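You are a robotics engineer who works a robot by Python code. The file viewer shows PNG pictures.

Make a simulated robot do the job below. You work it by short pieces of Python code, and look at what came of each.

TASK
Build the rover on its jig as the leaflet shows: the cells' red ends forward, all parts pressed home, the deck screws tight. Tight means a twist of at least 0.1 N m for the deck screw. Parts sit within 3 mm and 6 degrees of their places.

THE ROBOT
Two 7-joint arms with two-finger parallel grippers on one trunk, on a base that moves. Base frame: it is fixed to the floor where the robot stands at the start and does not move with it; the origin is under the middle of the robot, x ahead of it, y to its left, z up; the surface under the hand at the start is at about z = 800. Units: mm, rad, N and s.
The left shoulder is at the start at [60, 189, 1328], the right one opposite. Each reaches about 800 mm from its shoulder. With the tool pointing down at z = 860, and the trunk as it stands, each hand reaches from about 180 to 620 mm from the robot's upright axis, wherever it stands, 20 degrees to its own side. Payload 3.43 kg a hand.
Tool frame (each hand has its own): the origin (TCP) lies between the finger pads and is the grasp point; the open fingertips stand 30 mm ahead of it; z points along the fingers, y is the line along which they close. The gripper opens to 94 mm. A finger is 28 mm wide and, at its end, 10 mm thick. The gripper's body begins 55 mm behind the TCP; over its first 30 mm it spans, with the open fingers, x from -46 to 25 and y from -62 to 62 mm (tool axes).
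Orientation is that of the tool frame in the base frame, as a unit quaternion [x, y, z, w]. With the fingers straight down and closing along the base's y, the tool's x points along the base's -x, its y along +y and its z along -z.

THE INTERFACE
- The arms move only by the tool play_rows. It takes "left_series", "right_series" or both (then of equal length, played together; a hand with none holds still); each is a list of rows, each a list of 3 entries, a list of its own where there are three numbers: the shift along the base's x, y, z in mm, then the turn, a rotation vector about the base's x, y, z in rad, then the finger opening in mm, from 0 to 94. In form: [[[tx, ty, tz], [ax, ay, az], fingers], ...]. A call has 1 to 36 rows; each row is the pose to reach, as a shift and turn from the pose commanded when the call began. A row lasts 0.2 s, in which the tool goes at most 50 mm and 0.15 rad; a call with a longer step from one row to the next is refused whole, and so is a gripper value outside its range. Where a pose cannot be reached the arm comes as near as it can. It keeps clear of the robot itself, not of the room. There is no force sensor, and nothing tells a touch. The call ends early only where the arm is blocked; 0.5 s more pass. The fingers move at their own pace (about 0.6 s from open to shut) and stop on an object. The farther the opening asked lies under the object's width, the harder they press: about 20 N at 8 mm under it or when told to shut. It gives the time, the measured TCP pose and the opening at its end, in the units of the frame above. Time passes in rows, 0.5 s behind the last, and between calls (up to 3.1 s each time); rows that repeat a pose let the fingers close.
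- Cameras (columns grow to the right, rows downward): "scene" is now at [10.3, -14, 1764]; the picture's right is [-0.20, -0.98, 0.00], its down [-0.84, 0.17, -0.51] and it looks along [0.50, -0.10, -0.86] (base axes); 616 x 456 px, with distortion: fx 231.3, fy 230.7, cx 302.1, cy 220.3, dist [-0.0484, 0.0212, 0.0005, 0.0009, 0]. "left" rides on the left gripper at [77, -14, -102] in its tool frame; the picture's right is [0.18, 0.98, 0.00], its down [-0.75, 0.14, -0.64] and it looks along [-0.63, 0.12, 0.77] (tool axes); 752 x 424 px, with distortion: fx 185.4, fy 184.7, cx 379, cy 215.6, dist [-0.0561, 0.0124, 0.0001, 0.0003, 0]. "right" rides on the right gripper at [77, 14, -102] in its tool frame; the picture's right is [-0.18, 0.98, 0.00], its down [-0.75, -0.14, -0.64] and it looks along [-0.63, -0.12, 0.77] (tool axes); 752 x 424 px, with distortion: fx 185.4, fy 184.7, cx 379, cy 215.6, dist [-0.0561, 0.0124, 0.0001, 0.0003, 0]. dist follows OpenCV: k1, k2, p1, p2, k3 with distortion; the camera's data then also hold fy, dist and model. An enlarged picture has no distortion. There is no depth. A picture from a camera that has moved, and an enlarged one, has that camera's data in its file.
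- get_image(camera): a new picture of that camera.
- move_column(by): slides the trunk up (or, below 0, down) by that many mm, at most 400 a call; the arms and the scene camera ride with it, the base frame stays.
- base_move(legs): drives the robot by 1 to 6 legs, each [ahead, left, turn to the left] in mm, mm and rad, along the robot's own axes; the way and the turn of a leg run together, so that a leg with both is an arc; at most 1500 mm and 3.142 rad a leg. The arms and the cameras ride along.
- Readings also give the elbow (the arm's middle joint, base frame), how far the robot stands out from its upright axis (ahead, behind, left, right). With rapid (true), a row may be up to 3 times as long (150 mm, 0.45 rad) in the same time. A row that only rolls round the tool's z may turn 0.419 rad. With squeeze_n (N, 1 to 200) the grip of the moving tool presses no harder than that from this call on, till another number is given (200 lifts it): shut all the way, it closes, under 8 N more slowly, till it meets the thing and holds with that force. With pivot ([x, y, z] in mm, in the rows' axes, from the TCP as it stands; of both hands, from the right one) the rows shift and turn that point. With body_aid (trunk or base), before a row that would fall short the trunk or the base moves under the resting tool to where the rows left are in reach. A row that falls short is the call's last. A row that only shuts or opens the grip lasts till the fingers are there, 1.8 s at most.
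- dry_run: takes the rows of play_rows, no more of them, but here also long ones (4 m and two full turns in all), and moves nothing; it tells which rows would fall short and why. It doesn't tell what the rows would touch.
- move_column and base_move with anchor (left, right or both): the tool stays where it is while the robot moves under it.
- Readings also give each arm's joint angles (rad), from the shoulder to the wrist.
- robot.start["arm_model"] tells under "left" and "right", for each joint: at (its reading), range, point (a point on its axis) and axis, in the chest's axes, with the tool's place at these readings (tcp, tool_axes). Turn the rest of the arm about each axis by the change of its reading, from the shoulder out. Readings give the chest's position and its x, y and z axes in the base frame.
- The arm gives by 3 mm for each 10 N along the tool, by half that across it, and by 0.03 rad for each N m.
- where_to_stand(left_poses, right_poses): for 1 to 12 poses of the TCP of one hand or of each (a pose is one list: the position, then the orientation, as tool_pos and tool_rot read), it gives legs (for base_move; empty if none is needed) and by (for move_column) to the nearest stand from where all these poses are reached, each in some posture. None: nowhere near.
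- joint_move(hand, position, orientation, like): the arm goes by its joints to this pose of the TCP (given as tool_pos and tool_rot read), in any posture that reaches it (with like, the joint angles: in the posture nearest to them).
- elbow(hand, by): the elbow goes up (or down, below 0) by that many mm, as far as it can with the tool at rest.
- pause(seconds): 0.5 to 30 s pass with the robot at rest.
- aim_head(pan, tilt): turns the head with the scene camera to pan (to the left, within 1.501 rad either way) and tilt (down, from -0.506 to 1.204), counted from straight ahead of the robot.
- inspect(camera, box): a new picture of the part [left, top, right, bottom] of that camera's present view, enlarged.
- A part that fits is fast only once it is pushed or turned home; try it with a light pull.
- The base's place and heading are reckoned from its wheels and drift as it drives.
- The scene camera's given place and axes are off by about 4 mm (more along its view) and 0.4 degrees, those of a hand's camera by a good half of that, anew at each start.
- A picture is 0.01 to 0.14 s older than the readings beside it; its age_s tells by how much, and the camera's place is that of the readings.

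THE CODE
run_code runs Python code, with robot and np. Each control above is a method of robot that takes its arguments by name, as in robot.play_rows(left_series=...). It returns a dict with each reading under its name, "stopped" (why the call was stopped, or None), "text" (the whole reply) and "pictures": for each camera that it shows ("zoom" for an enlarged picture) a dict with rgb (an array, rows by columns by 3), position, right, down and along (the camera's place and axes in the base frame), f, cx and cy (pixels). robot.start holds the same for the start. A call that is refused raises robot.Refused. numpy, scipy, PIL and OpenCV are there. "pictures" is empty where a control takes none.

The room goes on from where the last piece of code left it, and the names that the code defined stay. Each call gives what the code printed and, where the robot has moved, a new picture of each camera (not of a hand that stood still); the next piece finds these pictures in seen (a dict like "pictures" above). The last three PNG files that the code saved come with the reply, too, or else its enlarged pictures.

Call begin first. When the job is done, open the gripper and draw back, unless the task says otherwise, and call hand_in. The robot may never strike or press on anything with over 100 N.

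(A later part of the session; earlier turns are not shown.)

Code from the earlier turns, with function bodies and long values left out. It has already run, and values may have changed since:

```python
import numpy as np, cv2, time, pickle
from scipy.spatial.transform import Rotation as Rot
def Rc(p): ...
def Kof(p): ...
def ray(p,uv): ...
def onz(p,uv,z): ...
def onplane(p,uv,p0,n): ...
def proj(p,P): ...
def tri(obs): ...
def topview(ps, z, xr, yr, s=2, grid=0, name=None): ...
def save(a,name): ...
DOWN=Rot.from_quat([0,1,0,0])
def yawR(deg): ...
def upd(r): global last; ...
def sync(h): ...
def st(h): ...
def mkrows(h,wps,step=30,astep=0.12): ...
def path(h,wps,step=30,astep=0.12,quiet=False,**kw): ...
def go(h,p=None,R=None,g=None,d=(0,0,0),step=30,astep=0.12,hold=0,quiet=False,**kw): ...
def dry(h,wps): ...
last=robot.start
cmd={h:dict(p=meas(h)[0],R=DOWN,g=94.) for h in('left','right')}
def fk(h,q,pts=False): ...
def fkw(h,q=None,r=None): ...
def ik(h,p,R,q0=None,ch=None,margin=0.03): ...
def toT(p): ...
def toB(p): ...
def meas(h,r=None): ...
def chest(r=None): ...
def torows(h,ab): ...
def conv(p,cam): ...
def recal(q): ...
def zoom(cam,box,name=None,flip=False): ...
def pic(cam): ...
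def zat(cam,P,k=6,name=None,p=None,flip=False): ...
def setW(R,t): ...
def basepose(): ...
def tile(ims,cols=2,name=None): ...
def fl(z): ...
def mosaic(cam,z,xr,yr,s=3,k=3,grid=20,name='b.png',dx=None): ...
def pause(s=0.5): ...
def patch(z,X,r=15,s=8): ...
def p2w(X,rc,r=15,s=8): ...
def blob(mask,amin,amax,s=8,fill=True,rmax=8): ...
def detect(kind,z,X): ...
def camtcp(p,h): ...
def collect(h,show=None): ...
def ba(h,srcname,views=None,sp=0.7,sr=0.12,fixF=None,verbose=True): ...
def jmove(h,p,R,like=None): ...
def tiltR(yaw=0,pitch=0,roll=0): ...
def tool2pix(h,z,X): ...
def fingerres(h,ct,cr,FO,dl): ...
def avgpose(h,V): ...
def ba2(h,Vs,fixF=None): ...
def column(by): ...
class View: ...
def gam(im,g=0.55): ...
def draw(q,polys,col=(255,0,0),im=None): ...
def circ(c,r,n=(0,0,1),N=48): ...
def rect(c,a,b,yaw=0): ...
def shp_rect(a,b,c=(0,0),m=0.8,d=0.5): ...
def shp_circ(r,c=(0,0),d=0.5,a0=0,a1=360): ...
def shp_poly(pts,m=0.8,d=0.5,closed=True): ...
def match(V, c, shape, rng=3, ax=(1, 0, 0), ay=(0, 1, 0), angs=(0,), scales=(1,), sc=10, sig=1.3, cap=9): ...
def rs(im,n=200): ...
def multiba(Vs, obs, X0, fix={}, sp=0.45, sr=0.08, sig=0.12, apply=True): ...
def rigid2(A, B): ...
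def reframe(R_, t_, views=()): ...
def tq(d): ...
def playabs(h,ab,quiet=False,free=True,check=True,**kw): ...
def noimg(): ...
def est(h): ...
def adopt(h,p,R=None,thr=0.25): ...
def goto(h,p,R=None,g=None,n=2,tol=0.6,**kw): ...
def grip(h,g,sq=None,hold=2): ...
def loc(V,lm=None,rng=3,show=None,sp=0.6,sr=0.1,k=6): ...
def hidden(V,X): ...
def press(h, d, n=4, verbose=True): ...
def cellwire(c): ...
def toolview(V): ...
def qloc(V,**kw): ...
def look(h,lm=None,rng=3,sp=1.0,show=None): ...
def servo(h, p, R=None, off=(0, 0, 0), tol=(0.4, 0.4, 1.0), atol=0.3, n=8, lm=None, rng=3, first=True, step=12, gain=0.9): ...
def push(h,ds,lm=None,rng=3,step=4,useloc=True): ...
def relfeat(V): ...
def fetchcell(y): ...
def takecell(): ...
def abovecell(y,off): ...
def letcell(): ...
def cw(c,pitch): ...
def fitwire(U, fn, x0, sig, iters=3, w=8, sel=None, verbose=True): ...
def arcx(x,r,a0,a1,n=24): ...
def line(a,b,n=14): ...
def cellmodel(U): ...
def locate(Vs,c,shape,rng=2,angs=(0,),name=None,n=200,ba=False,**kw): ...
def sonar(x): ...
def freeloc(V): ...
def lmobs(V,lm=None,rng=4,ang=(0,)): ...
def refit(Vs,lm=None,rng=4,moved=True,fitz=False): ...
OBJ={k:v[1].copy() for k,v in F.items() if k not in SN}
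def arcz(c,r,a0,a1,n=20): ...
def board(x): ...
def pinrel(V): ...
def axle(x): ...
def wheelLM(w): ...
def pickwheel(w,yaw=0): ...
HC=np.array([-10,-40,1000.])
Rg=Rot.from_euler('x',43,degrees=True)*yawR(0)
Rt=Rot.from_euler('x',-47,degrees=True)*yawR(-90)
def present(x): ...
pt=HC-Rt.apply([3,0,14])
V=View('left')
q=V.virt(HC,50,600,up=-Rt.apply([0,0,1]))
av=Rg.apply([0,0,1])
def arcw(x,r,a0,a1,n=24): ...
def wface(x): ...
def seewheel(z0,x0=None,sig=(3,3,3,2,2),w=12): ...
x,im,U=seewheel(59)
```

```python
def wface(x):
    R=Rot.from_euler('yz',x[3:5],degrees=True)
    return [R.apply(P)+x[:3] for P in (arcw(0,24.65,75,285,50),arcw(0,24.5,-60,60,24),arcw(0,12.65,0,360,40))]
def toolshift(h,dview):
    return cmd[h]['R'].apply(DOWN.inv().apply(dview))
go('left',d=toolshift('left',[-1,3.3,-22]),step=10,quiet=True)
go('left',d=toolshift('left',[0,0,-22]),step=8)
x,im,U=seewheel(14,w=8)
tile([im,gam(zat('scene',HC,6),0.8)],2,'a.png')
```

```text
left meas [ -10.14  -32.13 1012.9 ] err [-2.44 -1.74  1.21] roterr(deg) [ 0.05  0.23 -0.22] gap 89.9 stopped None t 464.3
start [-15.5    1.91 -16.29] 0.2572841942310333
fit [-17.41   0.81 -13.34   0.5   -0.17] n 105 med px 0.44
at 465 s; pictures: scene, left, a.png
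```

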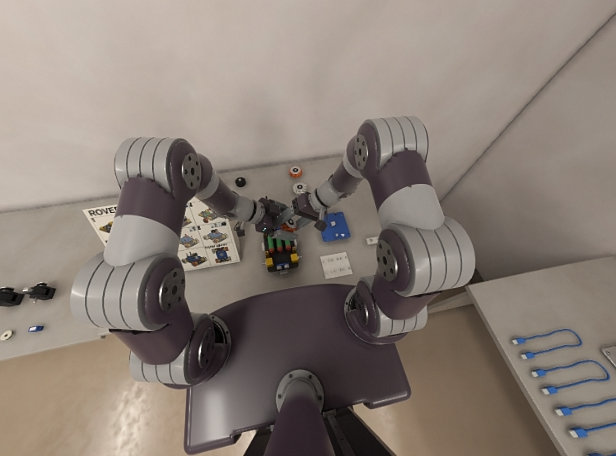

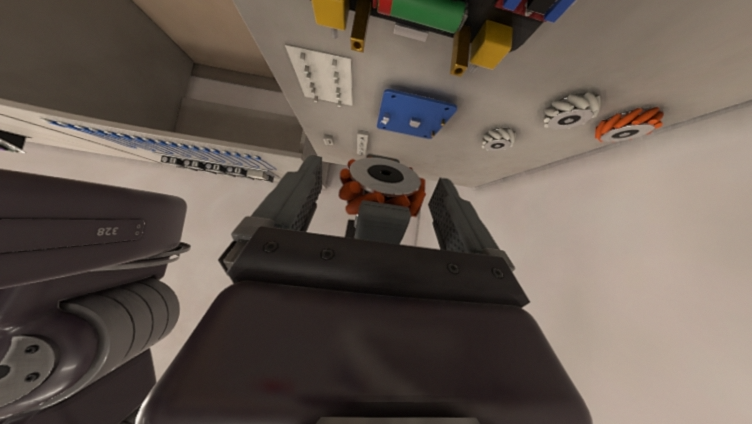

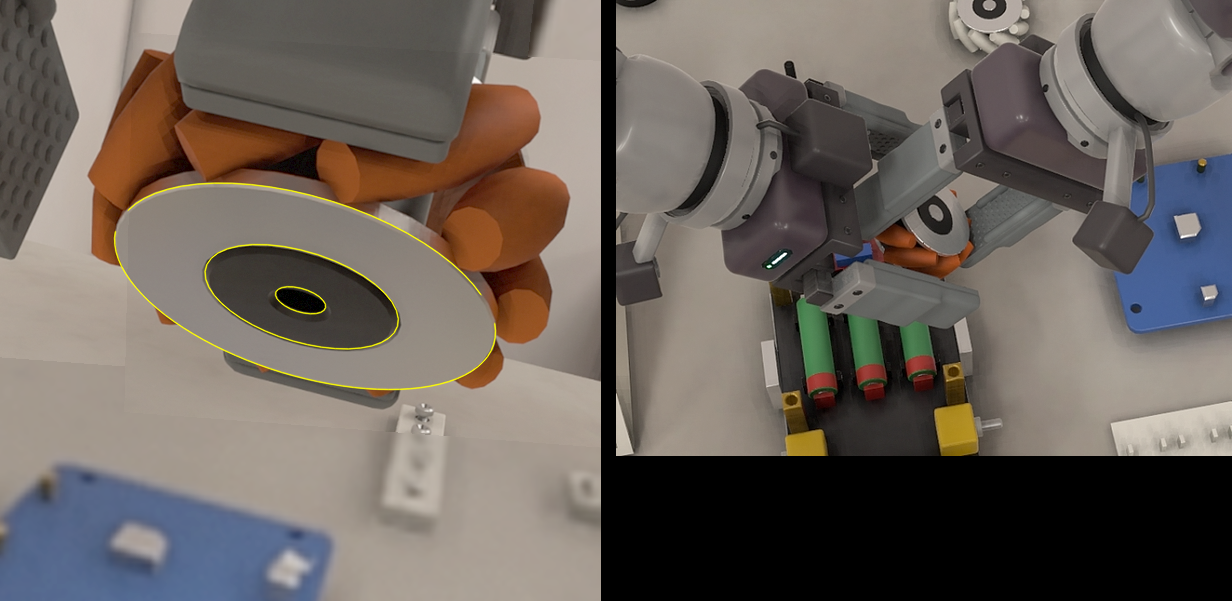

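```python
def takeover(x):
    go('left',d=toolshift('left',[x[0]+15.8,x[1],x[2]+14]),quiet=True)
    g=grip('left',0); assert 57<g<64
    grip('right',70)
    go('right',d=-Rg.apply([0,0,60]),step=10,free=False)
    grip('right',88)
    path('right',[dict(d=[0,-70,30]),dict(p=[0,-250,1040],R=DOWN)],astep=0.1,quiet=True)
    go('left',p=[-10,0,1000],R=yawR(-90),astep=0.1)
    x,im,U=seewheel(14,x0=[-15.8,0,-14,0,0],w=14); x,im,U=seewheel(14,x0=x,w=4)
    return x,im
xw,im=takeover(x); save(im,'a.png')
```

```text
left gap 59.9
right gap 70.0
right meas [ -11.47  -94.22 1058.4 ] err [-2.39  1.08 -0.77] roterr(deg) [ 0.04  0.12 -0.26] gap 70.0 stopped None t 468.9
right gap 88.2
DRY: right hand would fall short: row 3 (row 3: joint 3, 6 at its end (1 is at the shoulder); short by 10.0 mm and 0.017 rad; another posture of the arm reaches the last pose; with body_aid the robot looks for a place from which the rows are in reach)
Traceback (most recent call last):
  File "code76", line 11, in <module>
    xw,im=takeover(x); save(im,'a.png')
          ~~~~~~~~^^^
  File "code76", line 7, in takeover
    path('right',[dict(d=[0,-70,30]),dict(p=[0,-250,1040],R=DOWN)],astep=0.1,quiet=True)
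    ~~~~^^^^^^^^^^^^^^^^^^^^^^^^^^^^^^^^^^^^^^^^^^^^^^^^^^^^^^^^^^^^^^^^^^^^^^^^^^^^^^^^
RuntimeError: dry
at 470 s; pictures: scene, right, left
```

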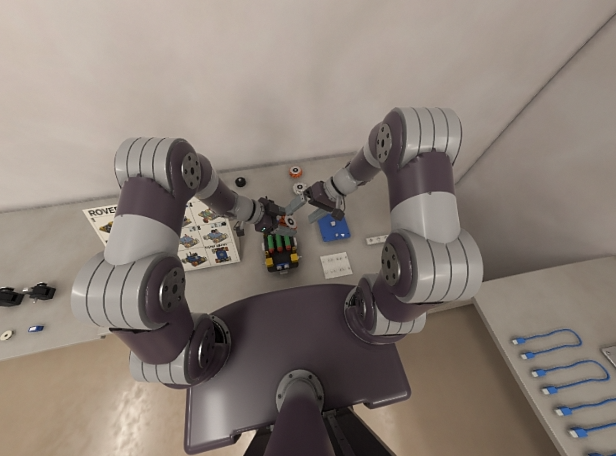

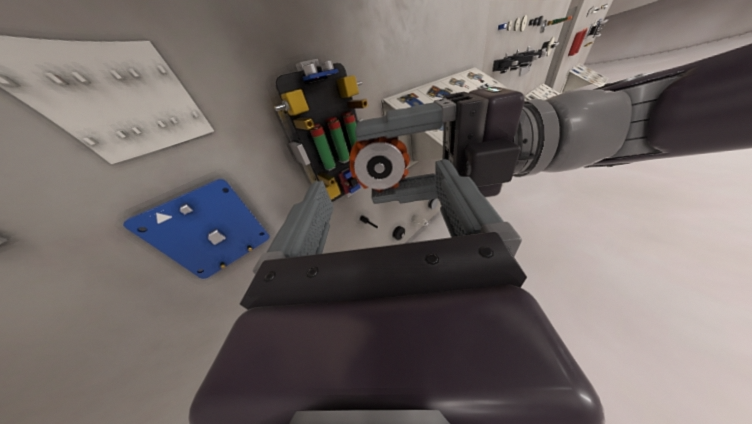

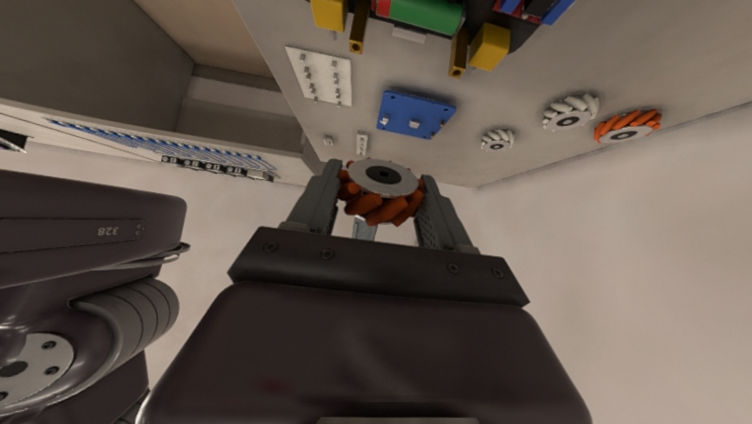

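```python
def aftertake():
    go('right',p=[-10,-250,1040],R=DOWN,astep=0.1,step=20,quiet=True)
    go('left',p=[-10,0,1000],R=yawR(-90),astep=0.1)
    x,im,U=seewheel(14,x0=[-15.8,0,-14,0,0],w=14); x,im,U=seewheel(14,x0=x,w=4)
    print(last['left_joint angles'],last['right_joint angles'])
    return x,im
xw,im=aftertake(); save(im,'a.png')
```

```text
left meas [ -10.51   -1.44 1000.8 ] err [-0.51 -1.44  0.8 ] roterr(deg) [ 0.16 -0.02 -0.17] gap 59.9 stopped None t 475.3
fit [-16.    -0.29 -14.03   0.48  -0.14] n 108 med px 0.41
fit [-15.98  -0.28 -14.07   0.49  -0.15] n 103 med px 0.37
[-0.548, 0.595, 0.161, 1.93, -0.002, 0.456, -1.021] [0.206, 0.108, 0.679, 1.794, 0.007, 0.555, -0.213]
at 476 s; pictures: scene, right, left, a.png
```

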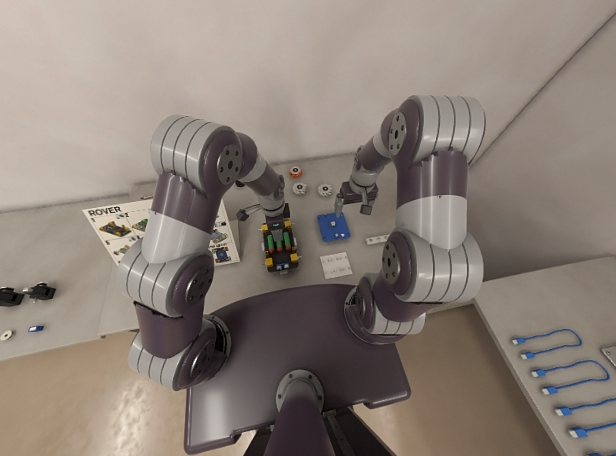

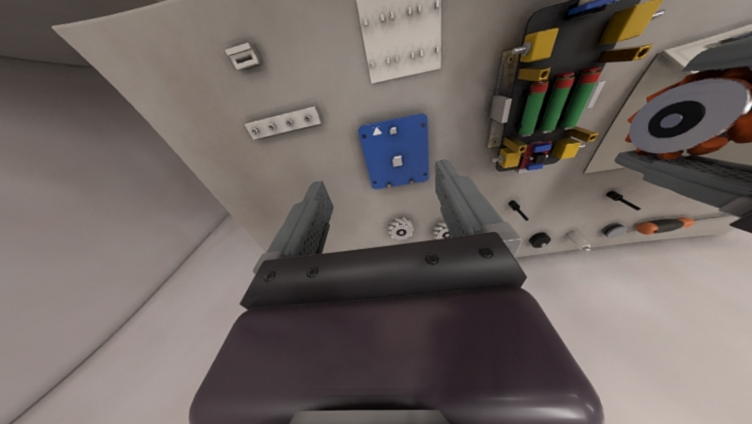

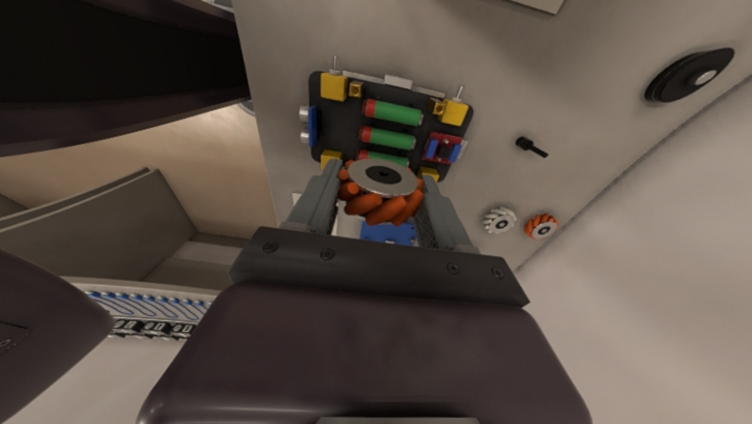

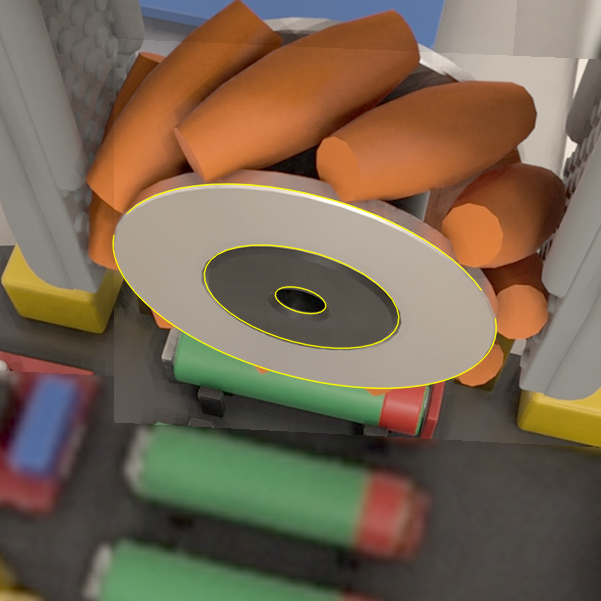

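```python
AX,AZ=70.9,852.1
def wheelpose(xw,side):
    # side=-1: right of the picture (y<0), camera looks outward from over the rover
    Rw=Rot.from_euler('yz',xw[3:5],degrees=True)
    Rn=yawR(90*side)
    R=(Rn*DOWN.inv())*Rw.inv()*DOWN
    return R,DOWN.inv().apply(xw[:3])
def approachaxle(xw,sx,side):
    R,off=wheelpose(xw,side); tgt=np.array([sx*AX,side*82,AZ]); p=tgt-R.apply(off)
    go('left',p=[p[0],p[1],960],R=R,quiet=True,astep=0.14)
    go('left',p=[p[0],p[1],900],quiet=True,step=15)
    V=look('left',rng=6); print(V.msg); adopt('left',V.p,V.R)
    V=servo('left',tgt,R,off=off,tol=(0.8,1.5,0.8),step=10)
    V=servo('left',[sx*AX,side*76.5,AZ],R,off=off,tol=(0.35,1.0,0.35),step=4); print(V.msg)
    return V,R,off
def showaxle(V,sx,side,n=500):
    c=np.array([sx*AX,side*72,AZ]); V.cover([c],6); return gam(V.virt(c,22,n),0.6)
V,R,off=approachaxle(xw,1,-1); save(showaxle(V,1,-1),'a.png')
```

```text
loc {'sNR': 0.39, 'sFR': 0.41} E [ 0.91 -0.98  0.25 -0.   -0.   -0.01] res [0.01 0.02] tcp [ 69.26 -99.47 901.69] rot [ -0.21  -0.13 -89.67]
servo 4 err [-0.29 -0.17 -0.05] rot [0.01 0.02 0.23] tcp [ 71.   -98.03 866.26] loc {'sNR': 0.4, 'sFR': 0.43} gap 59.9
servo 1 err [-0.03  0.04  0.3 ] rot [0.   0.06 0.19] tcp [ 71.26 -92.32 866.61] loc {'sNR': 0.37, 'sFR': 0.44} gap 59.9
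loc {'sNR': 0.37, 'sFR': 0.44} E [ 0.45 -0.01 -0.86 -0.01 -0.01  0.02] res [0.02 0.02] tcp [ 71.26 -92.32 866.61] rot [ -0.44  -0.34 -89.66]
at 487 s; pictures: scene, left, a.png
```

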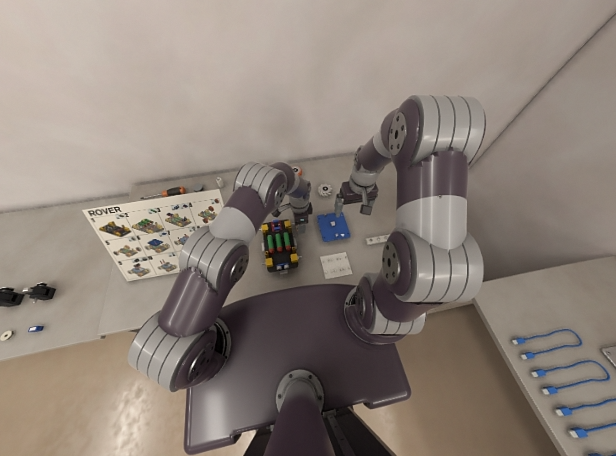

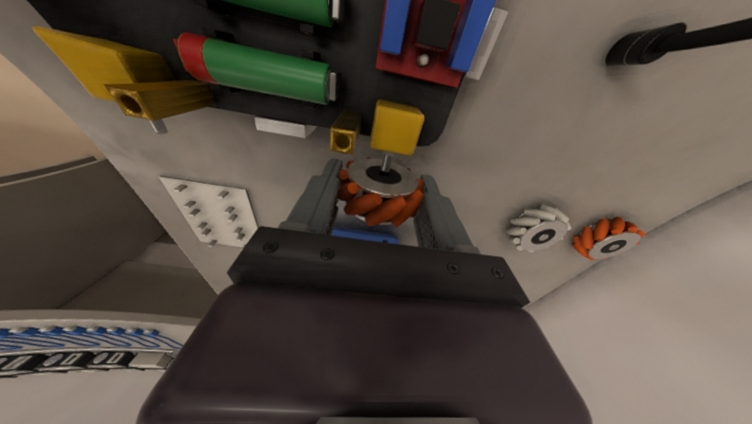

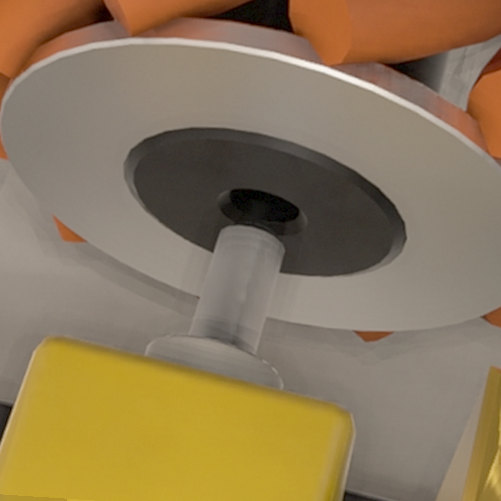

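```python
def slide(ds,side,off):
    for d in ds:
        go('left',d=[0,-side*d,0],quiet=True,free=False,check=False,step=3); V=View('left'); qloc(V,rng=5,sp=2,sr=0.3)
        f=V.p+V.R.apply(off); c=cmd['left']['p']
        print('cmd',c,'read',V.p0,'lag',round((V.p0[1]-c[1])*side,1),'face rel',f,'drot',np.degrees((V.R*V.R0.inv()).as_rotvec()),V.msg.split(' E ')[0][4:],'gap',V.gap)
    return V
V=slide([3,3,3,3],-1,off); save(showaxle(V,1,-1),'a.png')
```

```text
cmd [ 71.26 -89.32 866.61] read [ 70.26 -88.38 866.86] lag -0.9 face rel [ 70.79 -73.28 852.69] drot [0.   0.04 0.09] {'sNR': 0.4, 'sFR': 0.44} gap 59.9
cmd [ 71.26 -86.32 866.61] read [ 69.61 -85.82 866.69] lag -0.5 face rel [ 70.67 -71.76 853.42] drot [ 0.02 -0.09 -0.39] {'sNR': 0.4, 'sFR': 0.45} gap 59.9
cmd [ 71.26 -83.32 866.61] read [ 70.7  -82.15 867.64] lag -1.2 face rel [ 70.76 -68.14 853.54] drot [ 0.01 -0.17 -0.4 ] {'sNR': 0.39, 'sFR': 0.44} gap 59.9
cmd [ 71.26 -80.32 866.61] read [ 70.5  -80.42 866.72] lag 0.1 face rel [ 70.91 -66.3  853.3 ] drot [ 0.02 -0.12 -0.32] {'sNR': 0.4, 'sFR': 0.46} gap 59.7
at 492 s; pictures: scene, left, a.png
```

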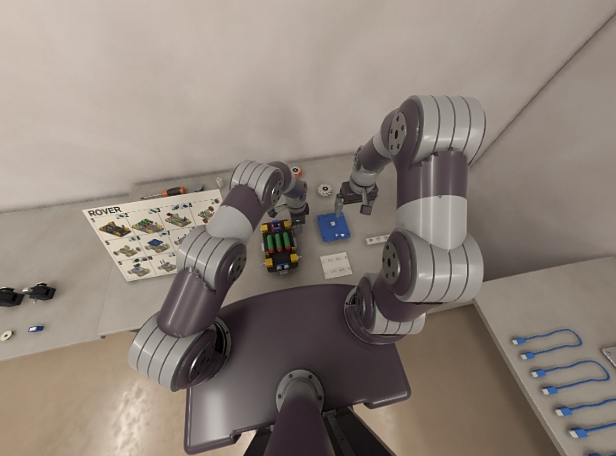

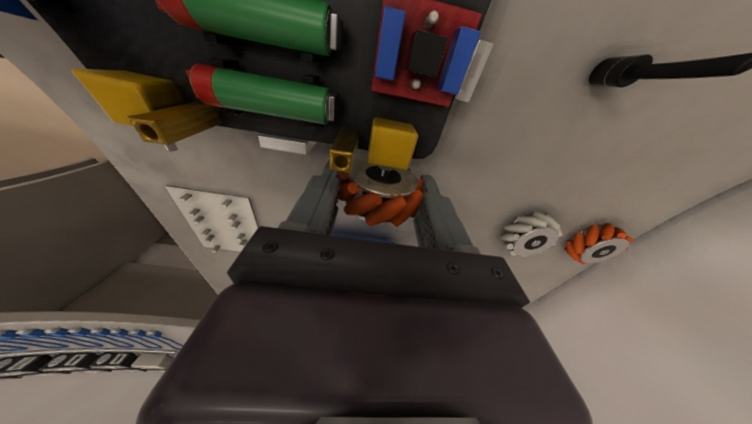

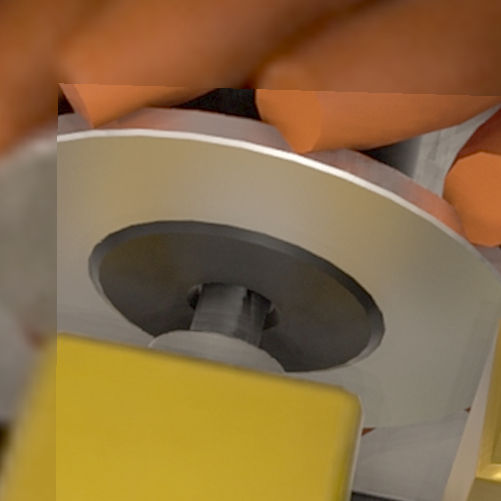

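```python
V=slide([2,2,2],-1,off); save(showaxle(V,1,-1),'a.png')
```

```text
cmd [ 71.26 -78.32 866.61] read [ 70.36 -78.66 867.15] lag 0.3 face rel [ 70.74 -64.19 853.24] drot [ 0.01 -0.15 -0.35] {'sNR': 0.39, 'sFR': 0.46} gap 59.8
cmd [ 71.26 -76.32 866.61] read [ 69.91 -75.78 866.45] lag -0.5 face rel [ 71.05 -62.03 853.16] drot [ 0.02 -0.15 -0.42] {'sNR': 0.41, 'sFR': 0.47} gap 59.8
cmd [ 71.26 -74.32 866.61] read [ 70.2  -74.71 867.14] lag 0.4 face rel [ 71.1  -60.92 853.75] drot [ 0.02 -0.17 -0.47] {'sNR': 0.41, 'sFR': 0.47} gap 59.8
at 495 s; pictures: scene, left, a.png
```

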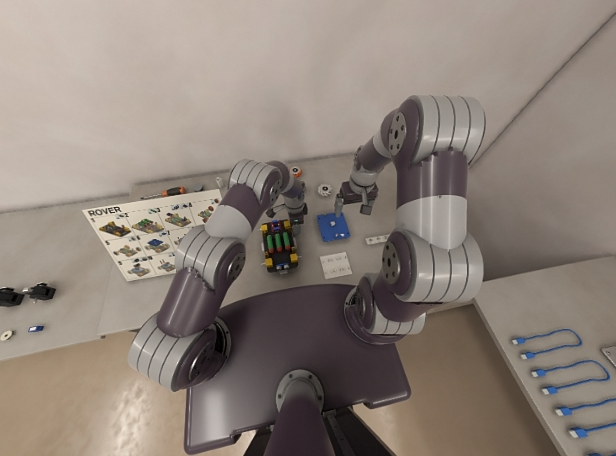

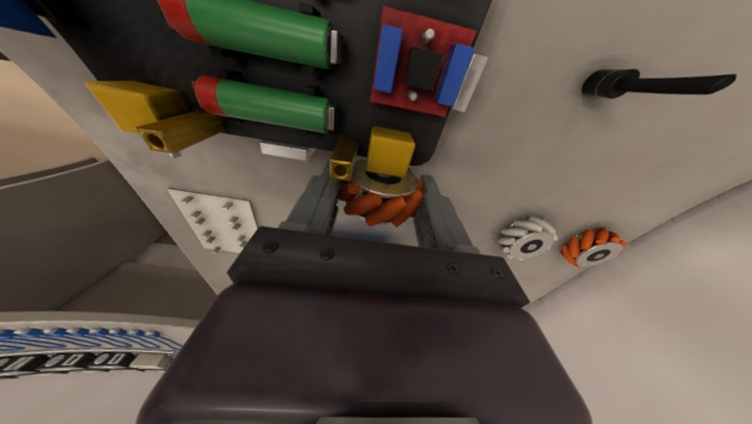

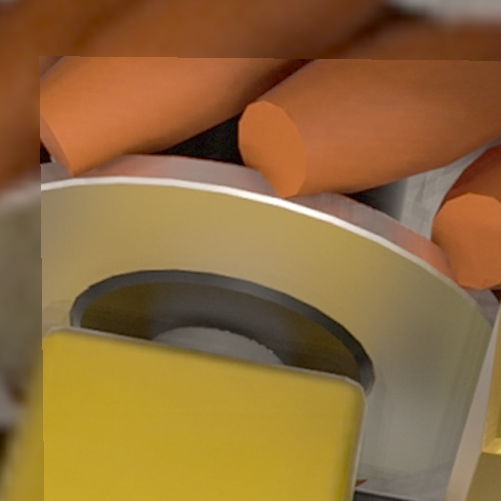

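```python
V=slide([1.5,1.5],-1,off); a=showaxle(V,1,-1)
x,im,U=seewheel(14,x0=xw,w=6)
print('pull'); V=slide([-3,-1.5,-1.5,-1.5],-1,off)
x,im2,U=seewheel(14,x0=xw,w=6)
tile([a,showaxle(V,1,-1)],2,'a.png')
```

```text
cmd [ 71.26 -72.82 866.61] read [ 70.24 -74.66 867.18] lag 1.8 face rel [ 71.1  -60.91 853.76] drot [ 0.02 -0.18 -0.49] {'sNR': 0.41, 'sFR': 0.46} gap 59.8
cmd [ 71.26 -71.32 866.61] read [ 70.49 -74.75 867.35] lag 3.4 face rel [ 71.21 -60.65 853.72] drot [ 0.02 -0.24 -0.82] {'sNR': 0.41, 'sFR': 0.45} gap 60.1
fit [-16.51  -0.67 -12.46  -0.5   -0.36] n 61 med px 0.62
pull
cmd [ 71.26 -74.32 866.61] read [ 70.15 -74.95 868.12] lag 0.6 face rel [ 71.24 -60.61 853.78] drot [ 0.01 -0.25 -0.62] {'sNR': 0.4, 'sFR': 0.44} gap 60.1
cmd [ 71.26 -75.82 866.61] read [ 71.25 -74.25 867.47] lag -1.6 face rel [ 71.21 -60.62 853.67] drot [ 0.01 -0.2  -0.4 ] {'sNR': 0.41, 'sFR': 0.45} gap 60.1
cmd [ 71.26 -77.32 866.61] read [ 69.44 -75.76 867.18] lag -1.6 face rel [ 71.01 -60.98 853.19] drot [0.01 0.07 0.1 ] {'sNR': 0.41, 'sFR': 0.44} gap 60.1
cmd [ 71.26 -78.82 866.61] read [ 70.51 -76.87 867.28] lag -1.9 face rel [ 70.96 -60.94 853.  ] drot [-0.    0.02  0.02] {'sNR': 0.4, 'sFR': 0.44} gap 60.1
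fit [-16.42  -0.61 -12.72  -0.33  -0.28] n 60 med px 0.63
at 502 s; pictures: scene, a.png
```

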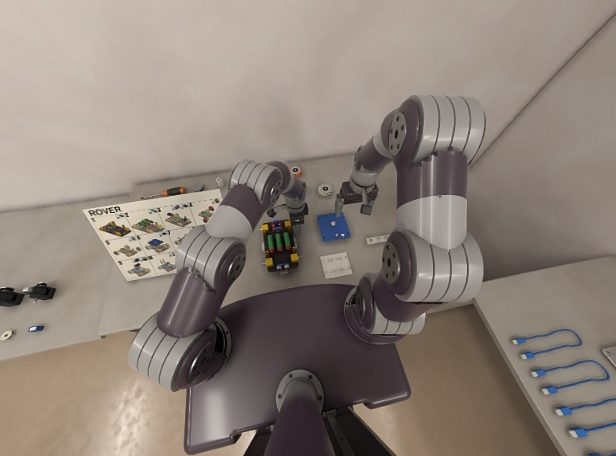

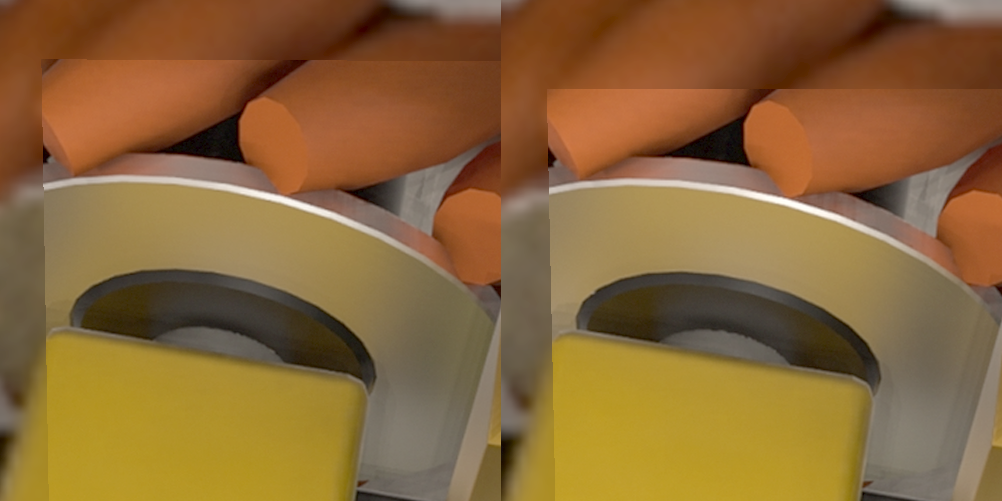

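```python
def letwheel(side,back=2.0):
    go('left',d=[0,-side*back,0],quiet=True,free=False,check=False)
    grip('left',72)
    go('left',d=[0,side*3,50],step=8,free=False,quiet=True)
    go('left',d=[0,0,40],quiet=True,free=False); V=look('left',rng=5); adopt('left',V.p,V.R); print(V.msg)
    return V
V=letwheel(-1); V.cover([[71,-74,870],[71,-74,850]],6); a=gam(V.virt([71,-70,855],45,500),0.7)
go('left',p=[-20,20,1000],R=yawR(-60),g=90,astep=0.14,quiet=True)
go('left',p=[-110,230,1120],R=DOWN,astep=0.14,quiet=True)
go('right',p=[-10,-250,1040],quiet=True)
print(OBJ)
for dx in (160,180,200):
    c,C=chest(); print(dx,ik('right',[377,-130,834],DOWN,q0=[0,0.9,0.3,1.2,0,0.7,0],ch=(c+[dx,0,0],C)))
save(a,'a.png')
```

```text
left gap 71.6
loc {'sNR': 0.4, 'sFR': 0.47} E [ 0.06 -1.21  0.48 -0.01 -0.03 -0.22] res [0.14 0.2 ] tcp [ 70.63 -80.73 957.12] rot [ -0.84  -0.49 -90.04]
{'tri': array([   0.51, -255.04,  820.45]), 'h1': array([   3.5 , -278.09,  817.36]), 'h2': array([  93.37, -278.05,  817.41]), 'h3': array([   3.39, -180.16,  817.37]), 'h4': array([  93.37, -180.06,  817.47]), 'w1': array([ 147.7, -347.7,  826.5]), 'w2': array([ 238.27, -241.58,  826.11]), 'w3': array([ 268.95, -130.8 ,  826.27]), 'board': array([-111.48,  290.64,  808.  ])}
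160 (array([-0.1 ,  1.54,  0.05,  0.65,  0.  ,  0.91,  0.09]), np.float64(0.0013612253796480417), np.float64(7.0310045174505346e-06))
180 (array([-0.1 ,  1.4 ,  0.16,  0.8 ,  0.  ,  0.79,  0.1 ]), np.float64(0.0006582341544009189), np.float64(3.311179615980536e-06))
200 (array([-0.11,  1.29,  0.24,  0.92,  0.  ,  0.69,  0.1 ]), np.float64(0.0003672249420605953), np.float64(1.6960384721457057e-06))
at 512 s; pictures: scene, left, a.png
```

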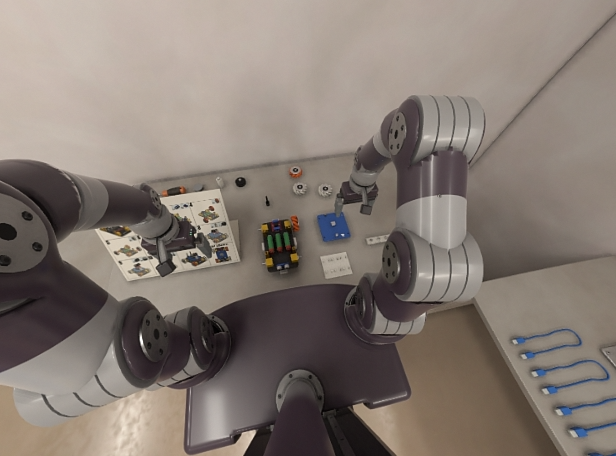

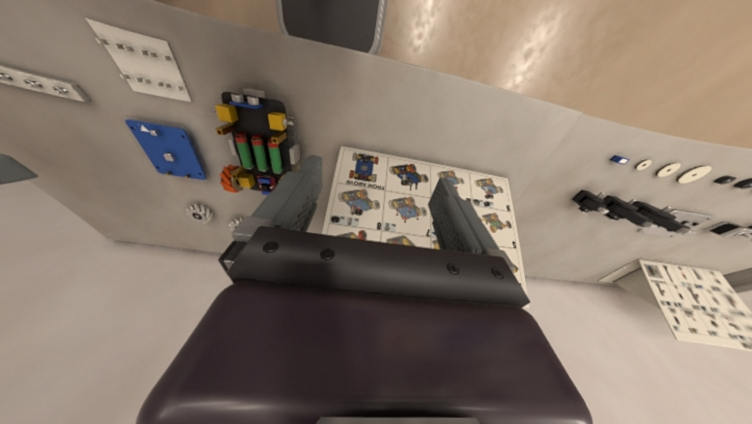

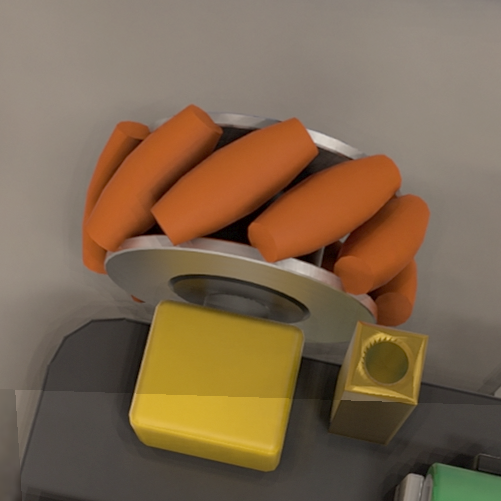

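```python
def drive(dx,dy=0,dth=0):
    # dx, dy along the table's axes
    (bx,by),a=basepose(); d=Rot.from_euler('z',-a).apply([dx,dy,0])
    r=upd(robot.base_move(legs=[[float(d[0]),float(d[1]),float(dth)]]))
    for h in cmd: sync(h)
    print('drive',r['stopped'],basepose(),meas('left')[0],meas('right')[0])
go('left',p=[-110,230,1160],quiet=True)
drive(200)
go('right',p=[330,-145,930],R=DOWN,quiet=True)
V=View('right'); V.area(825,(230,410),(-280,-90),3)
save(V.top(825,(200,460),(-290,-70),3,20),'a.png')
```

```text
drive None (array([-194.67,   10.82]), np.float64(0.0017407904798968643)) [  85.31  235.59 1159.1 ] [ 188.12 -246.49 1038.4 ]
at 517 s; pictures: scene, right, left, a.png
```

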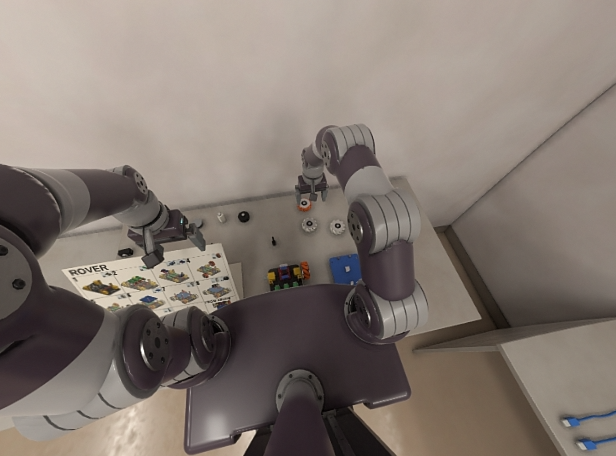

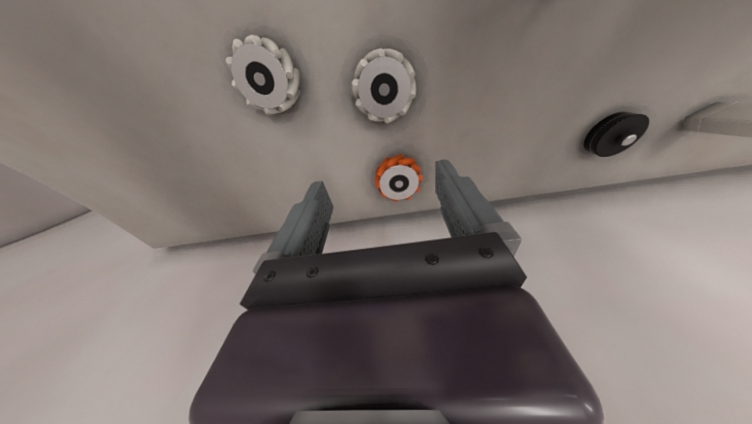

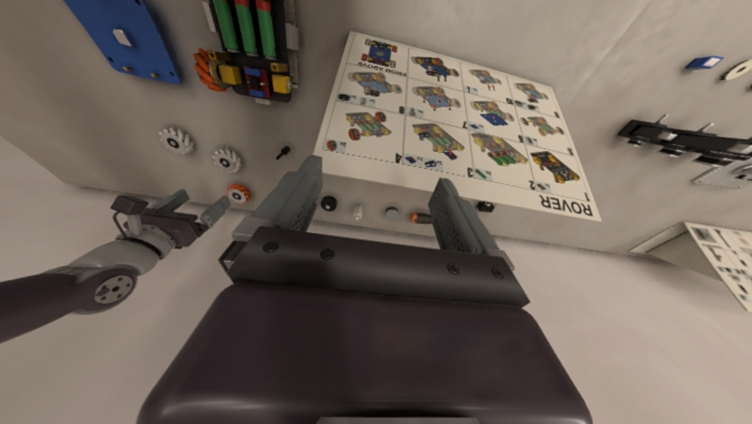

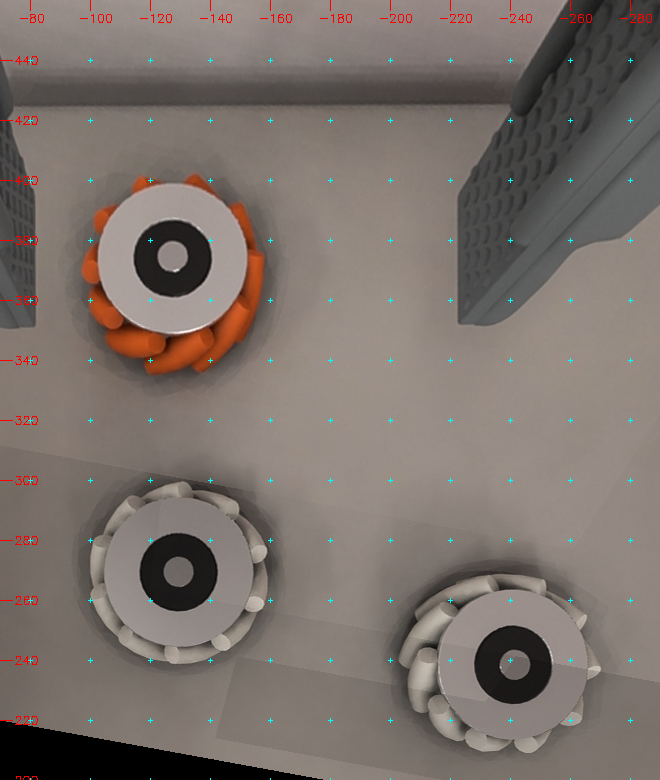

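```python
OBJ['w4']=np.array([374,-127.5,826.])
x,im=pickwheel(OBJ['w4'])
go('right',p=[300,-160,1000],quiet=True)
VS=View('scene'); VS.area(815,(200,440),(100,700),4,d=30)
tile([im,VS.top(815,(150,460),(60,720),1.6,20)],2,'a.png')
```

```text
loc {'disc': 0.49} E [ 0.67 -1.29  0.39 -0.   -0.   -0.  ] res [0.] tcp [ 372.53 -127.5   899.64] rot [-0.08 -0.14  0.28]
servo 1 err [0.13 0.26 0.69] rot [-0.12 -0.03 -0.19] tcp [ 374.13 -127.24  868.69] loc {'disc': 0.44} gap 88.2
right meas [ 374.32 -126.7   834.3 ] err [ 0.19  0.54 -0.2 ] roterr(deg) [-0.12 -0.06 -0.09] gap 88.2 stopped None t 521.9
right gap 60.6
right meas [ 374.22 -126.68  860.4 ] err [0.09 0.56 0.9 ] roterr(deg) [ 0.36  0.12 -0.32] gap 60.6 stopped None t 524.1
fit [-0.58 -0.09 -9.69 -0.19  1.36] n 72 med px 0.33
at 527 s; pictures: scene, right
```

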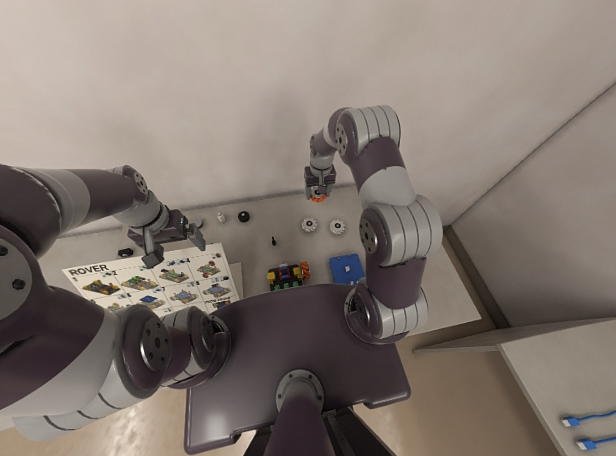

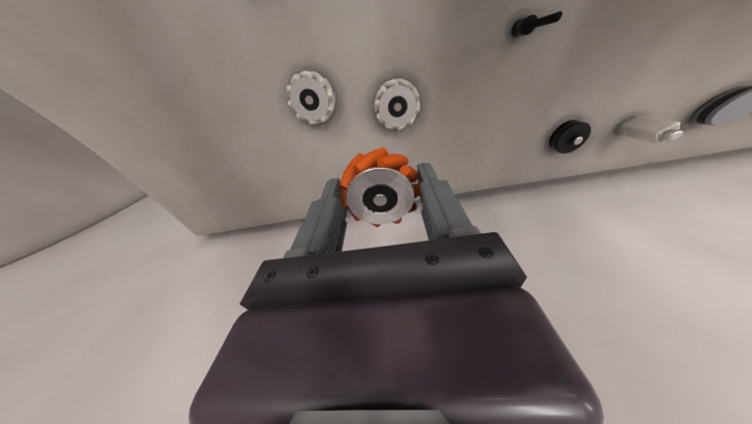

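View /workdir/runs/start0/a.png

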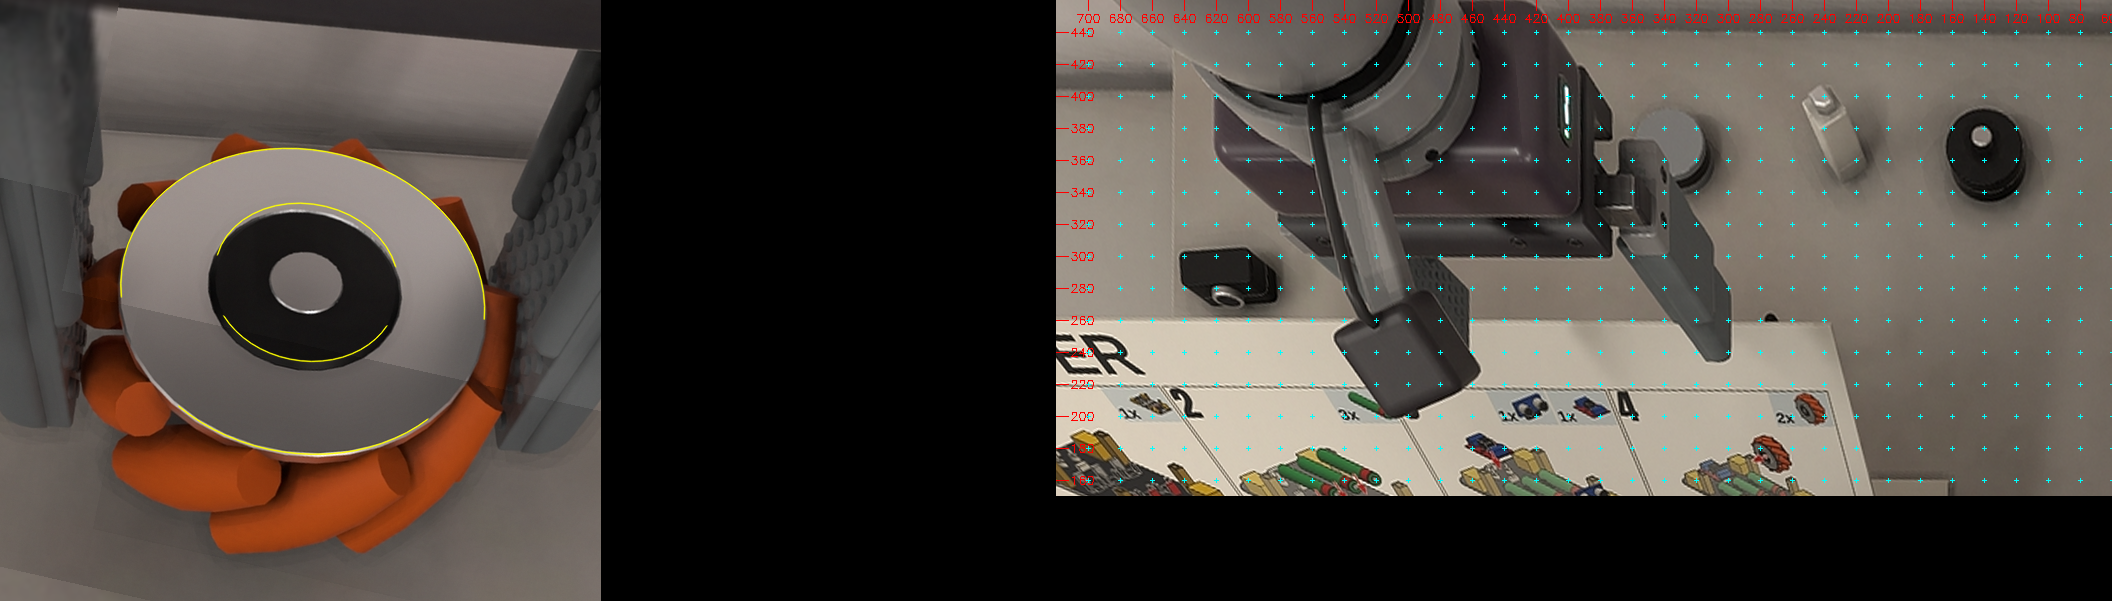

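```python
def wface(x):
    R=Rot.from_euler('yz',x[3:5],degrees=True)
    return [R.apply(P)+x[:3] for P in (arcw(0,24.9,75,285,50),arcw(0,24.75,-60,60,24),arcw(0,12.8,0,360,40))]
def handover1(x):
    wc=DOWN.inv().apply(x[:3]+[0,0,-12.5]); pg=HC-Rg.apply(wc)
    go('right',p=pg+[0,-100,0],R=DOWN,quiet=True)
    go('right',p=pg,R=Rg,astep=0.1); print(last['right_joint angles'])
    go('left',p=[-60,130,1080],R=yawR(-45),g=90,astep=0.14,quiet=True)
    go('left',p=[-30,100,1080],R=yawR(-90),astep=0.14,quiet=True)
    go('left',p=pt-Rt.apply([0,0,95]),R=Rt,astep=0.1); print(last['left_joint angles'])
    go('left',p=pt-Rt.apply([0,0,50]),step=15,quiet=True)
    x,im,U=seewheel(64); assert abs(x[0]+16)<7 and abs(x[1])<8 and abs(x[2]+64)<9
    go('left',d=toolshift('left',[x[0]+16,x[1],-25]),step=10,quiet=True)
    go('left',d=toolshift('left',[0,0,x[2]+25+15]),step=8)
    x,im,U=seewheel(14,w=8)
    return x,im
drive(-200)
xh,im=handover1(x); save(im,'a.png')
```

```text
drive None (array([-408.1 ,    7.73]), np.float64(0.012740790479896846)) [-128.79  236.2  1158.6 ] [  88.36 -158.68 1000.4 ]
right meas [  -6.36  -55.66 1017.9 ] err [ 3.06 -0.6   1.61] roterr(deg) [ 0.02 -0.05  0.17] gap 60.6 stopped None t 532.2
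[0.054, 0.209, 0.951, 1.541, 1.108, 0.866, -0.979]
left meas [  -9.49   38.56 1077.1 ] err [0.51 0.89 0.57] roterr(deg) [-0.09 -0.04  0.17] gap 89.8 stopped None t 538.5
[-0.035, 0.337, 0.452, 1.909, 1.215, 0.895, -2.564]
start [-15.5    1.93 -59.27] 0.3771555423736572
fit [-13.82   2.59 -64.15   0.88  -0.25] n 104 med px 0.67
left meas [  -6.84  -31.99 1013.2 ] err [ 0.57  0.68 -0.72] roterr(deg) [-0.05 -0.08  0.29] gap 89.8 stopped None t 542.7
start [-15.5   -0.15 -11.52] 0.45842739939689636
fit [-14.19   0.19 -13.97   0.45   0.23] n 103 med px 0.4
at 543 s; pictures: scene, right, left, a.png
```

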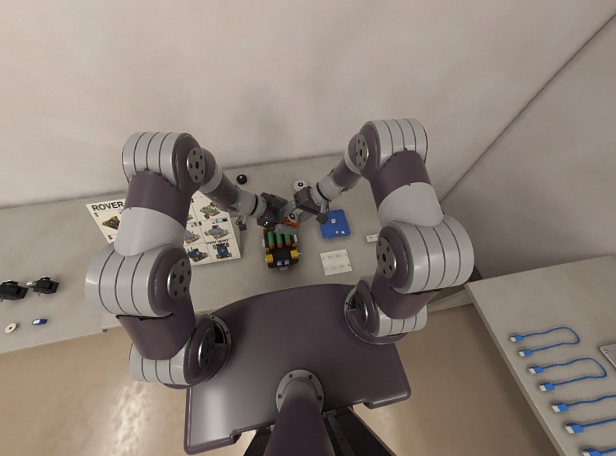

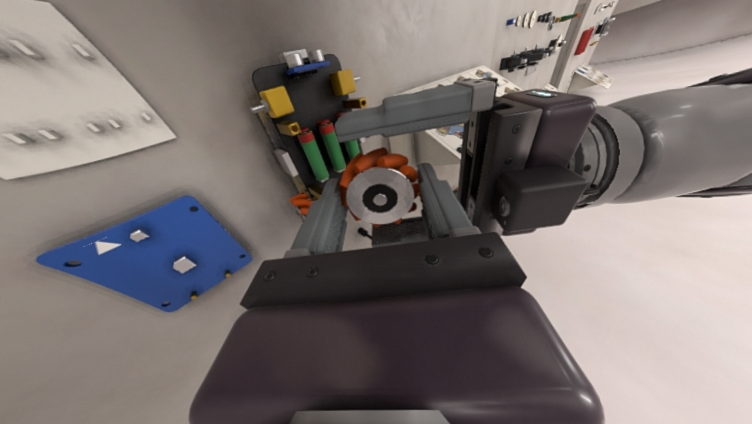

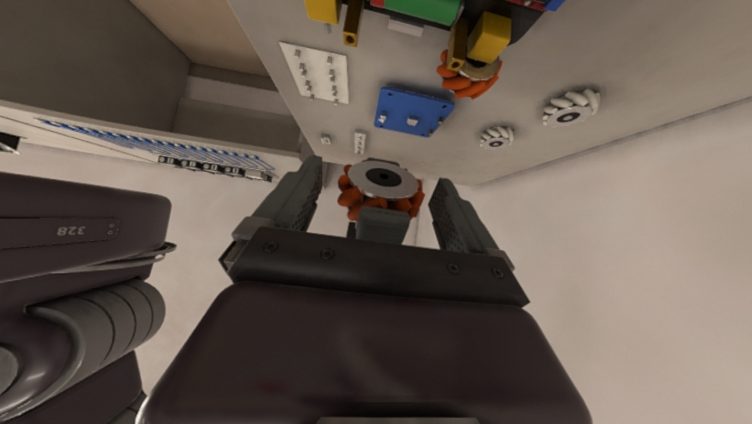

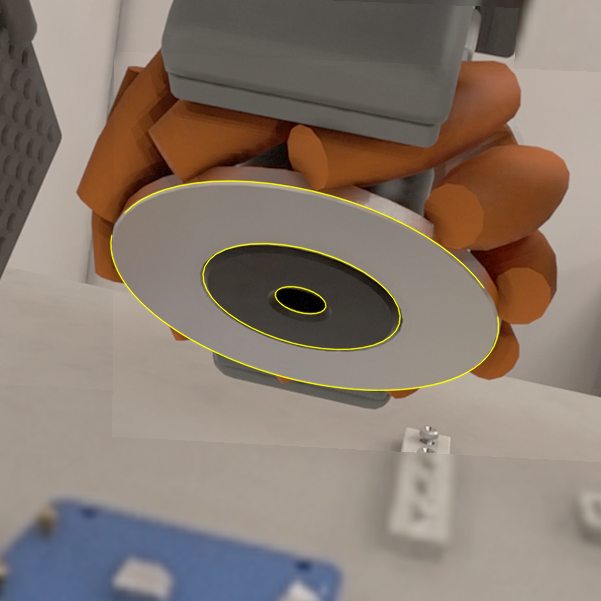

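```python
def takeover(x):
    go('left',d=toolshift('left',[x[0]+15.5,x[1],x[2]+15]),quiet=True)
    g=grip('left',0); assert 57<g<64
    grip('right',70)
    go('right',d=-Rg.apply([0,0,60]),step=10,free=False)
    grip('right',88)
    go('right',p=[-10,-250,1040],R=DOWN,astep=0.1,step=20,quiet=True)
    go('left',p=[-10,-30,1000],R=yawR(-90),astep=0.1,quiet=True)
    x,im,U=seewheel(14,x0=[-15.5,0,-15,0,0],w=14); x,im,U=seewheel(14,x0=x,w=4)
    return x,im
def relocate(h,poses,moved=True,rng=7,lm=None):
    Vs=[]
    for p_,yaw in poses:
        go(h,p=p_,R=yawR(yaw),astep=0.14,quiet=True); Vs.append(View(h))
    refit(Vs,rng=rng,moved=moved,lm=lm); adopt(h,Vs[-1].p,Vs[-1].R); return Vs
xw,im=takeover(xh)
Vs=relocate('left',[([0,-70,960],-90),([20,0,960],0),([0,70,960],90)])
V,R,off=approachaxle(xw,-1,1); tile([rs(im,500),showaxle(V,-1,1)],2,'a.png')
```

```text
left gap 60.2
right gap 70.5
right meas [  -8.54  -97.37 1059.4 ] err [ 0.88 -1.38 -0.77] roterr(deg) [ 0.17 -0.   -0.29] gap 70.5 stopped None t 547.3
right gap 88.5
fit [-15.35  -0.23 -15.92   0.4    0.29] n 102 med px 0.49
fit [-15.31  -0.22 -16.     0.42   0.27] n 103 med px 0.39
refit yaw 0.73 t [ 1.81 -0.21  0.  ] res [0.04 0.04 0.01] [['sFR'], [], ['sNL', 'sFL']]
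STOPPED/OFF: None
left meas [-76.41 101.48 960.8 ] err [-5.37  4.29  0.8 ] roterr(deg) [-0.19 -0.11  0.03] gap 60.1 stopped None t 563.5
Traceback (most recent call last):
  File "code86", line 18, in <module>
    V,R,off=approachaxle(xw,-1,1); tile([rs(im,500),showaxle(V,-1,1)],2,'a.png')
            ~~~~~~~~~~~~^^^^^^^^^
  File "code78", line 10, in approachaxle
    go('left',p=[p[0],p[1],960],R=R,quiet=True,astep=0.14)
    ~~^^^^^^^^^^^^^^^^^^^^^^^^^^^^^^^^^^^^^^^^^^^^^^^^^^^^
RuntimeError: stopped
at 564 s; pictures: scene, right, left, 1828_zoom.png, 1829_zoom.png, 1830_zoom.png
```

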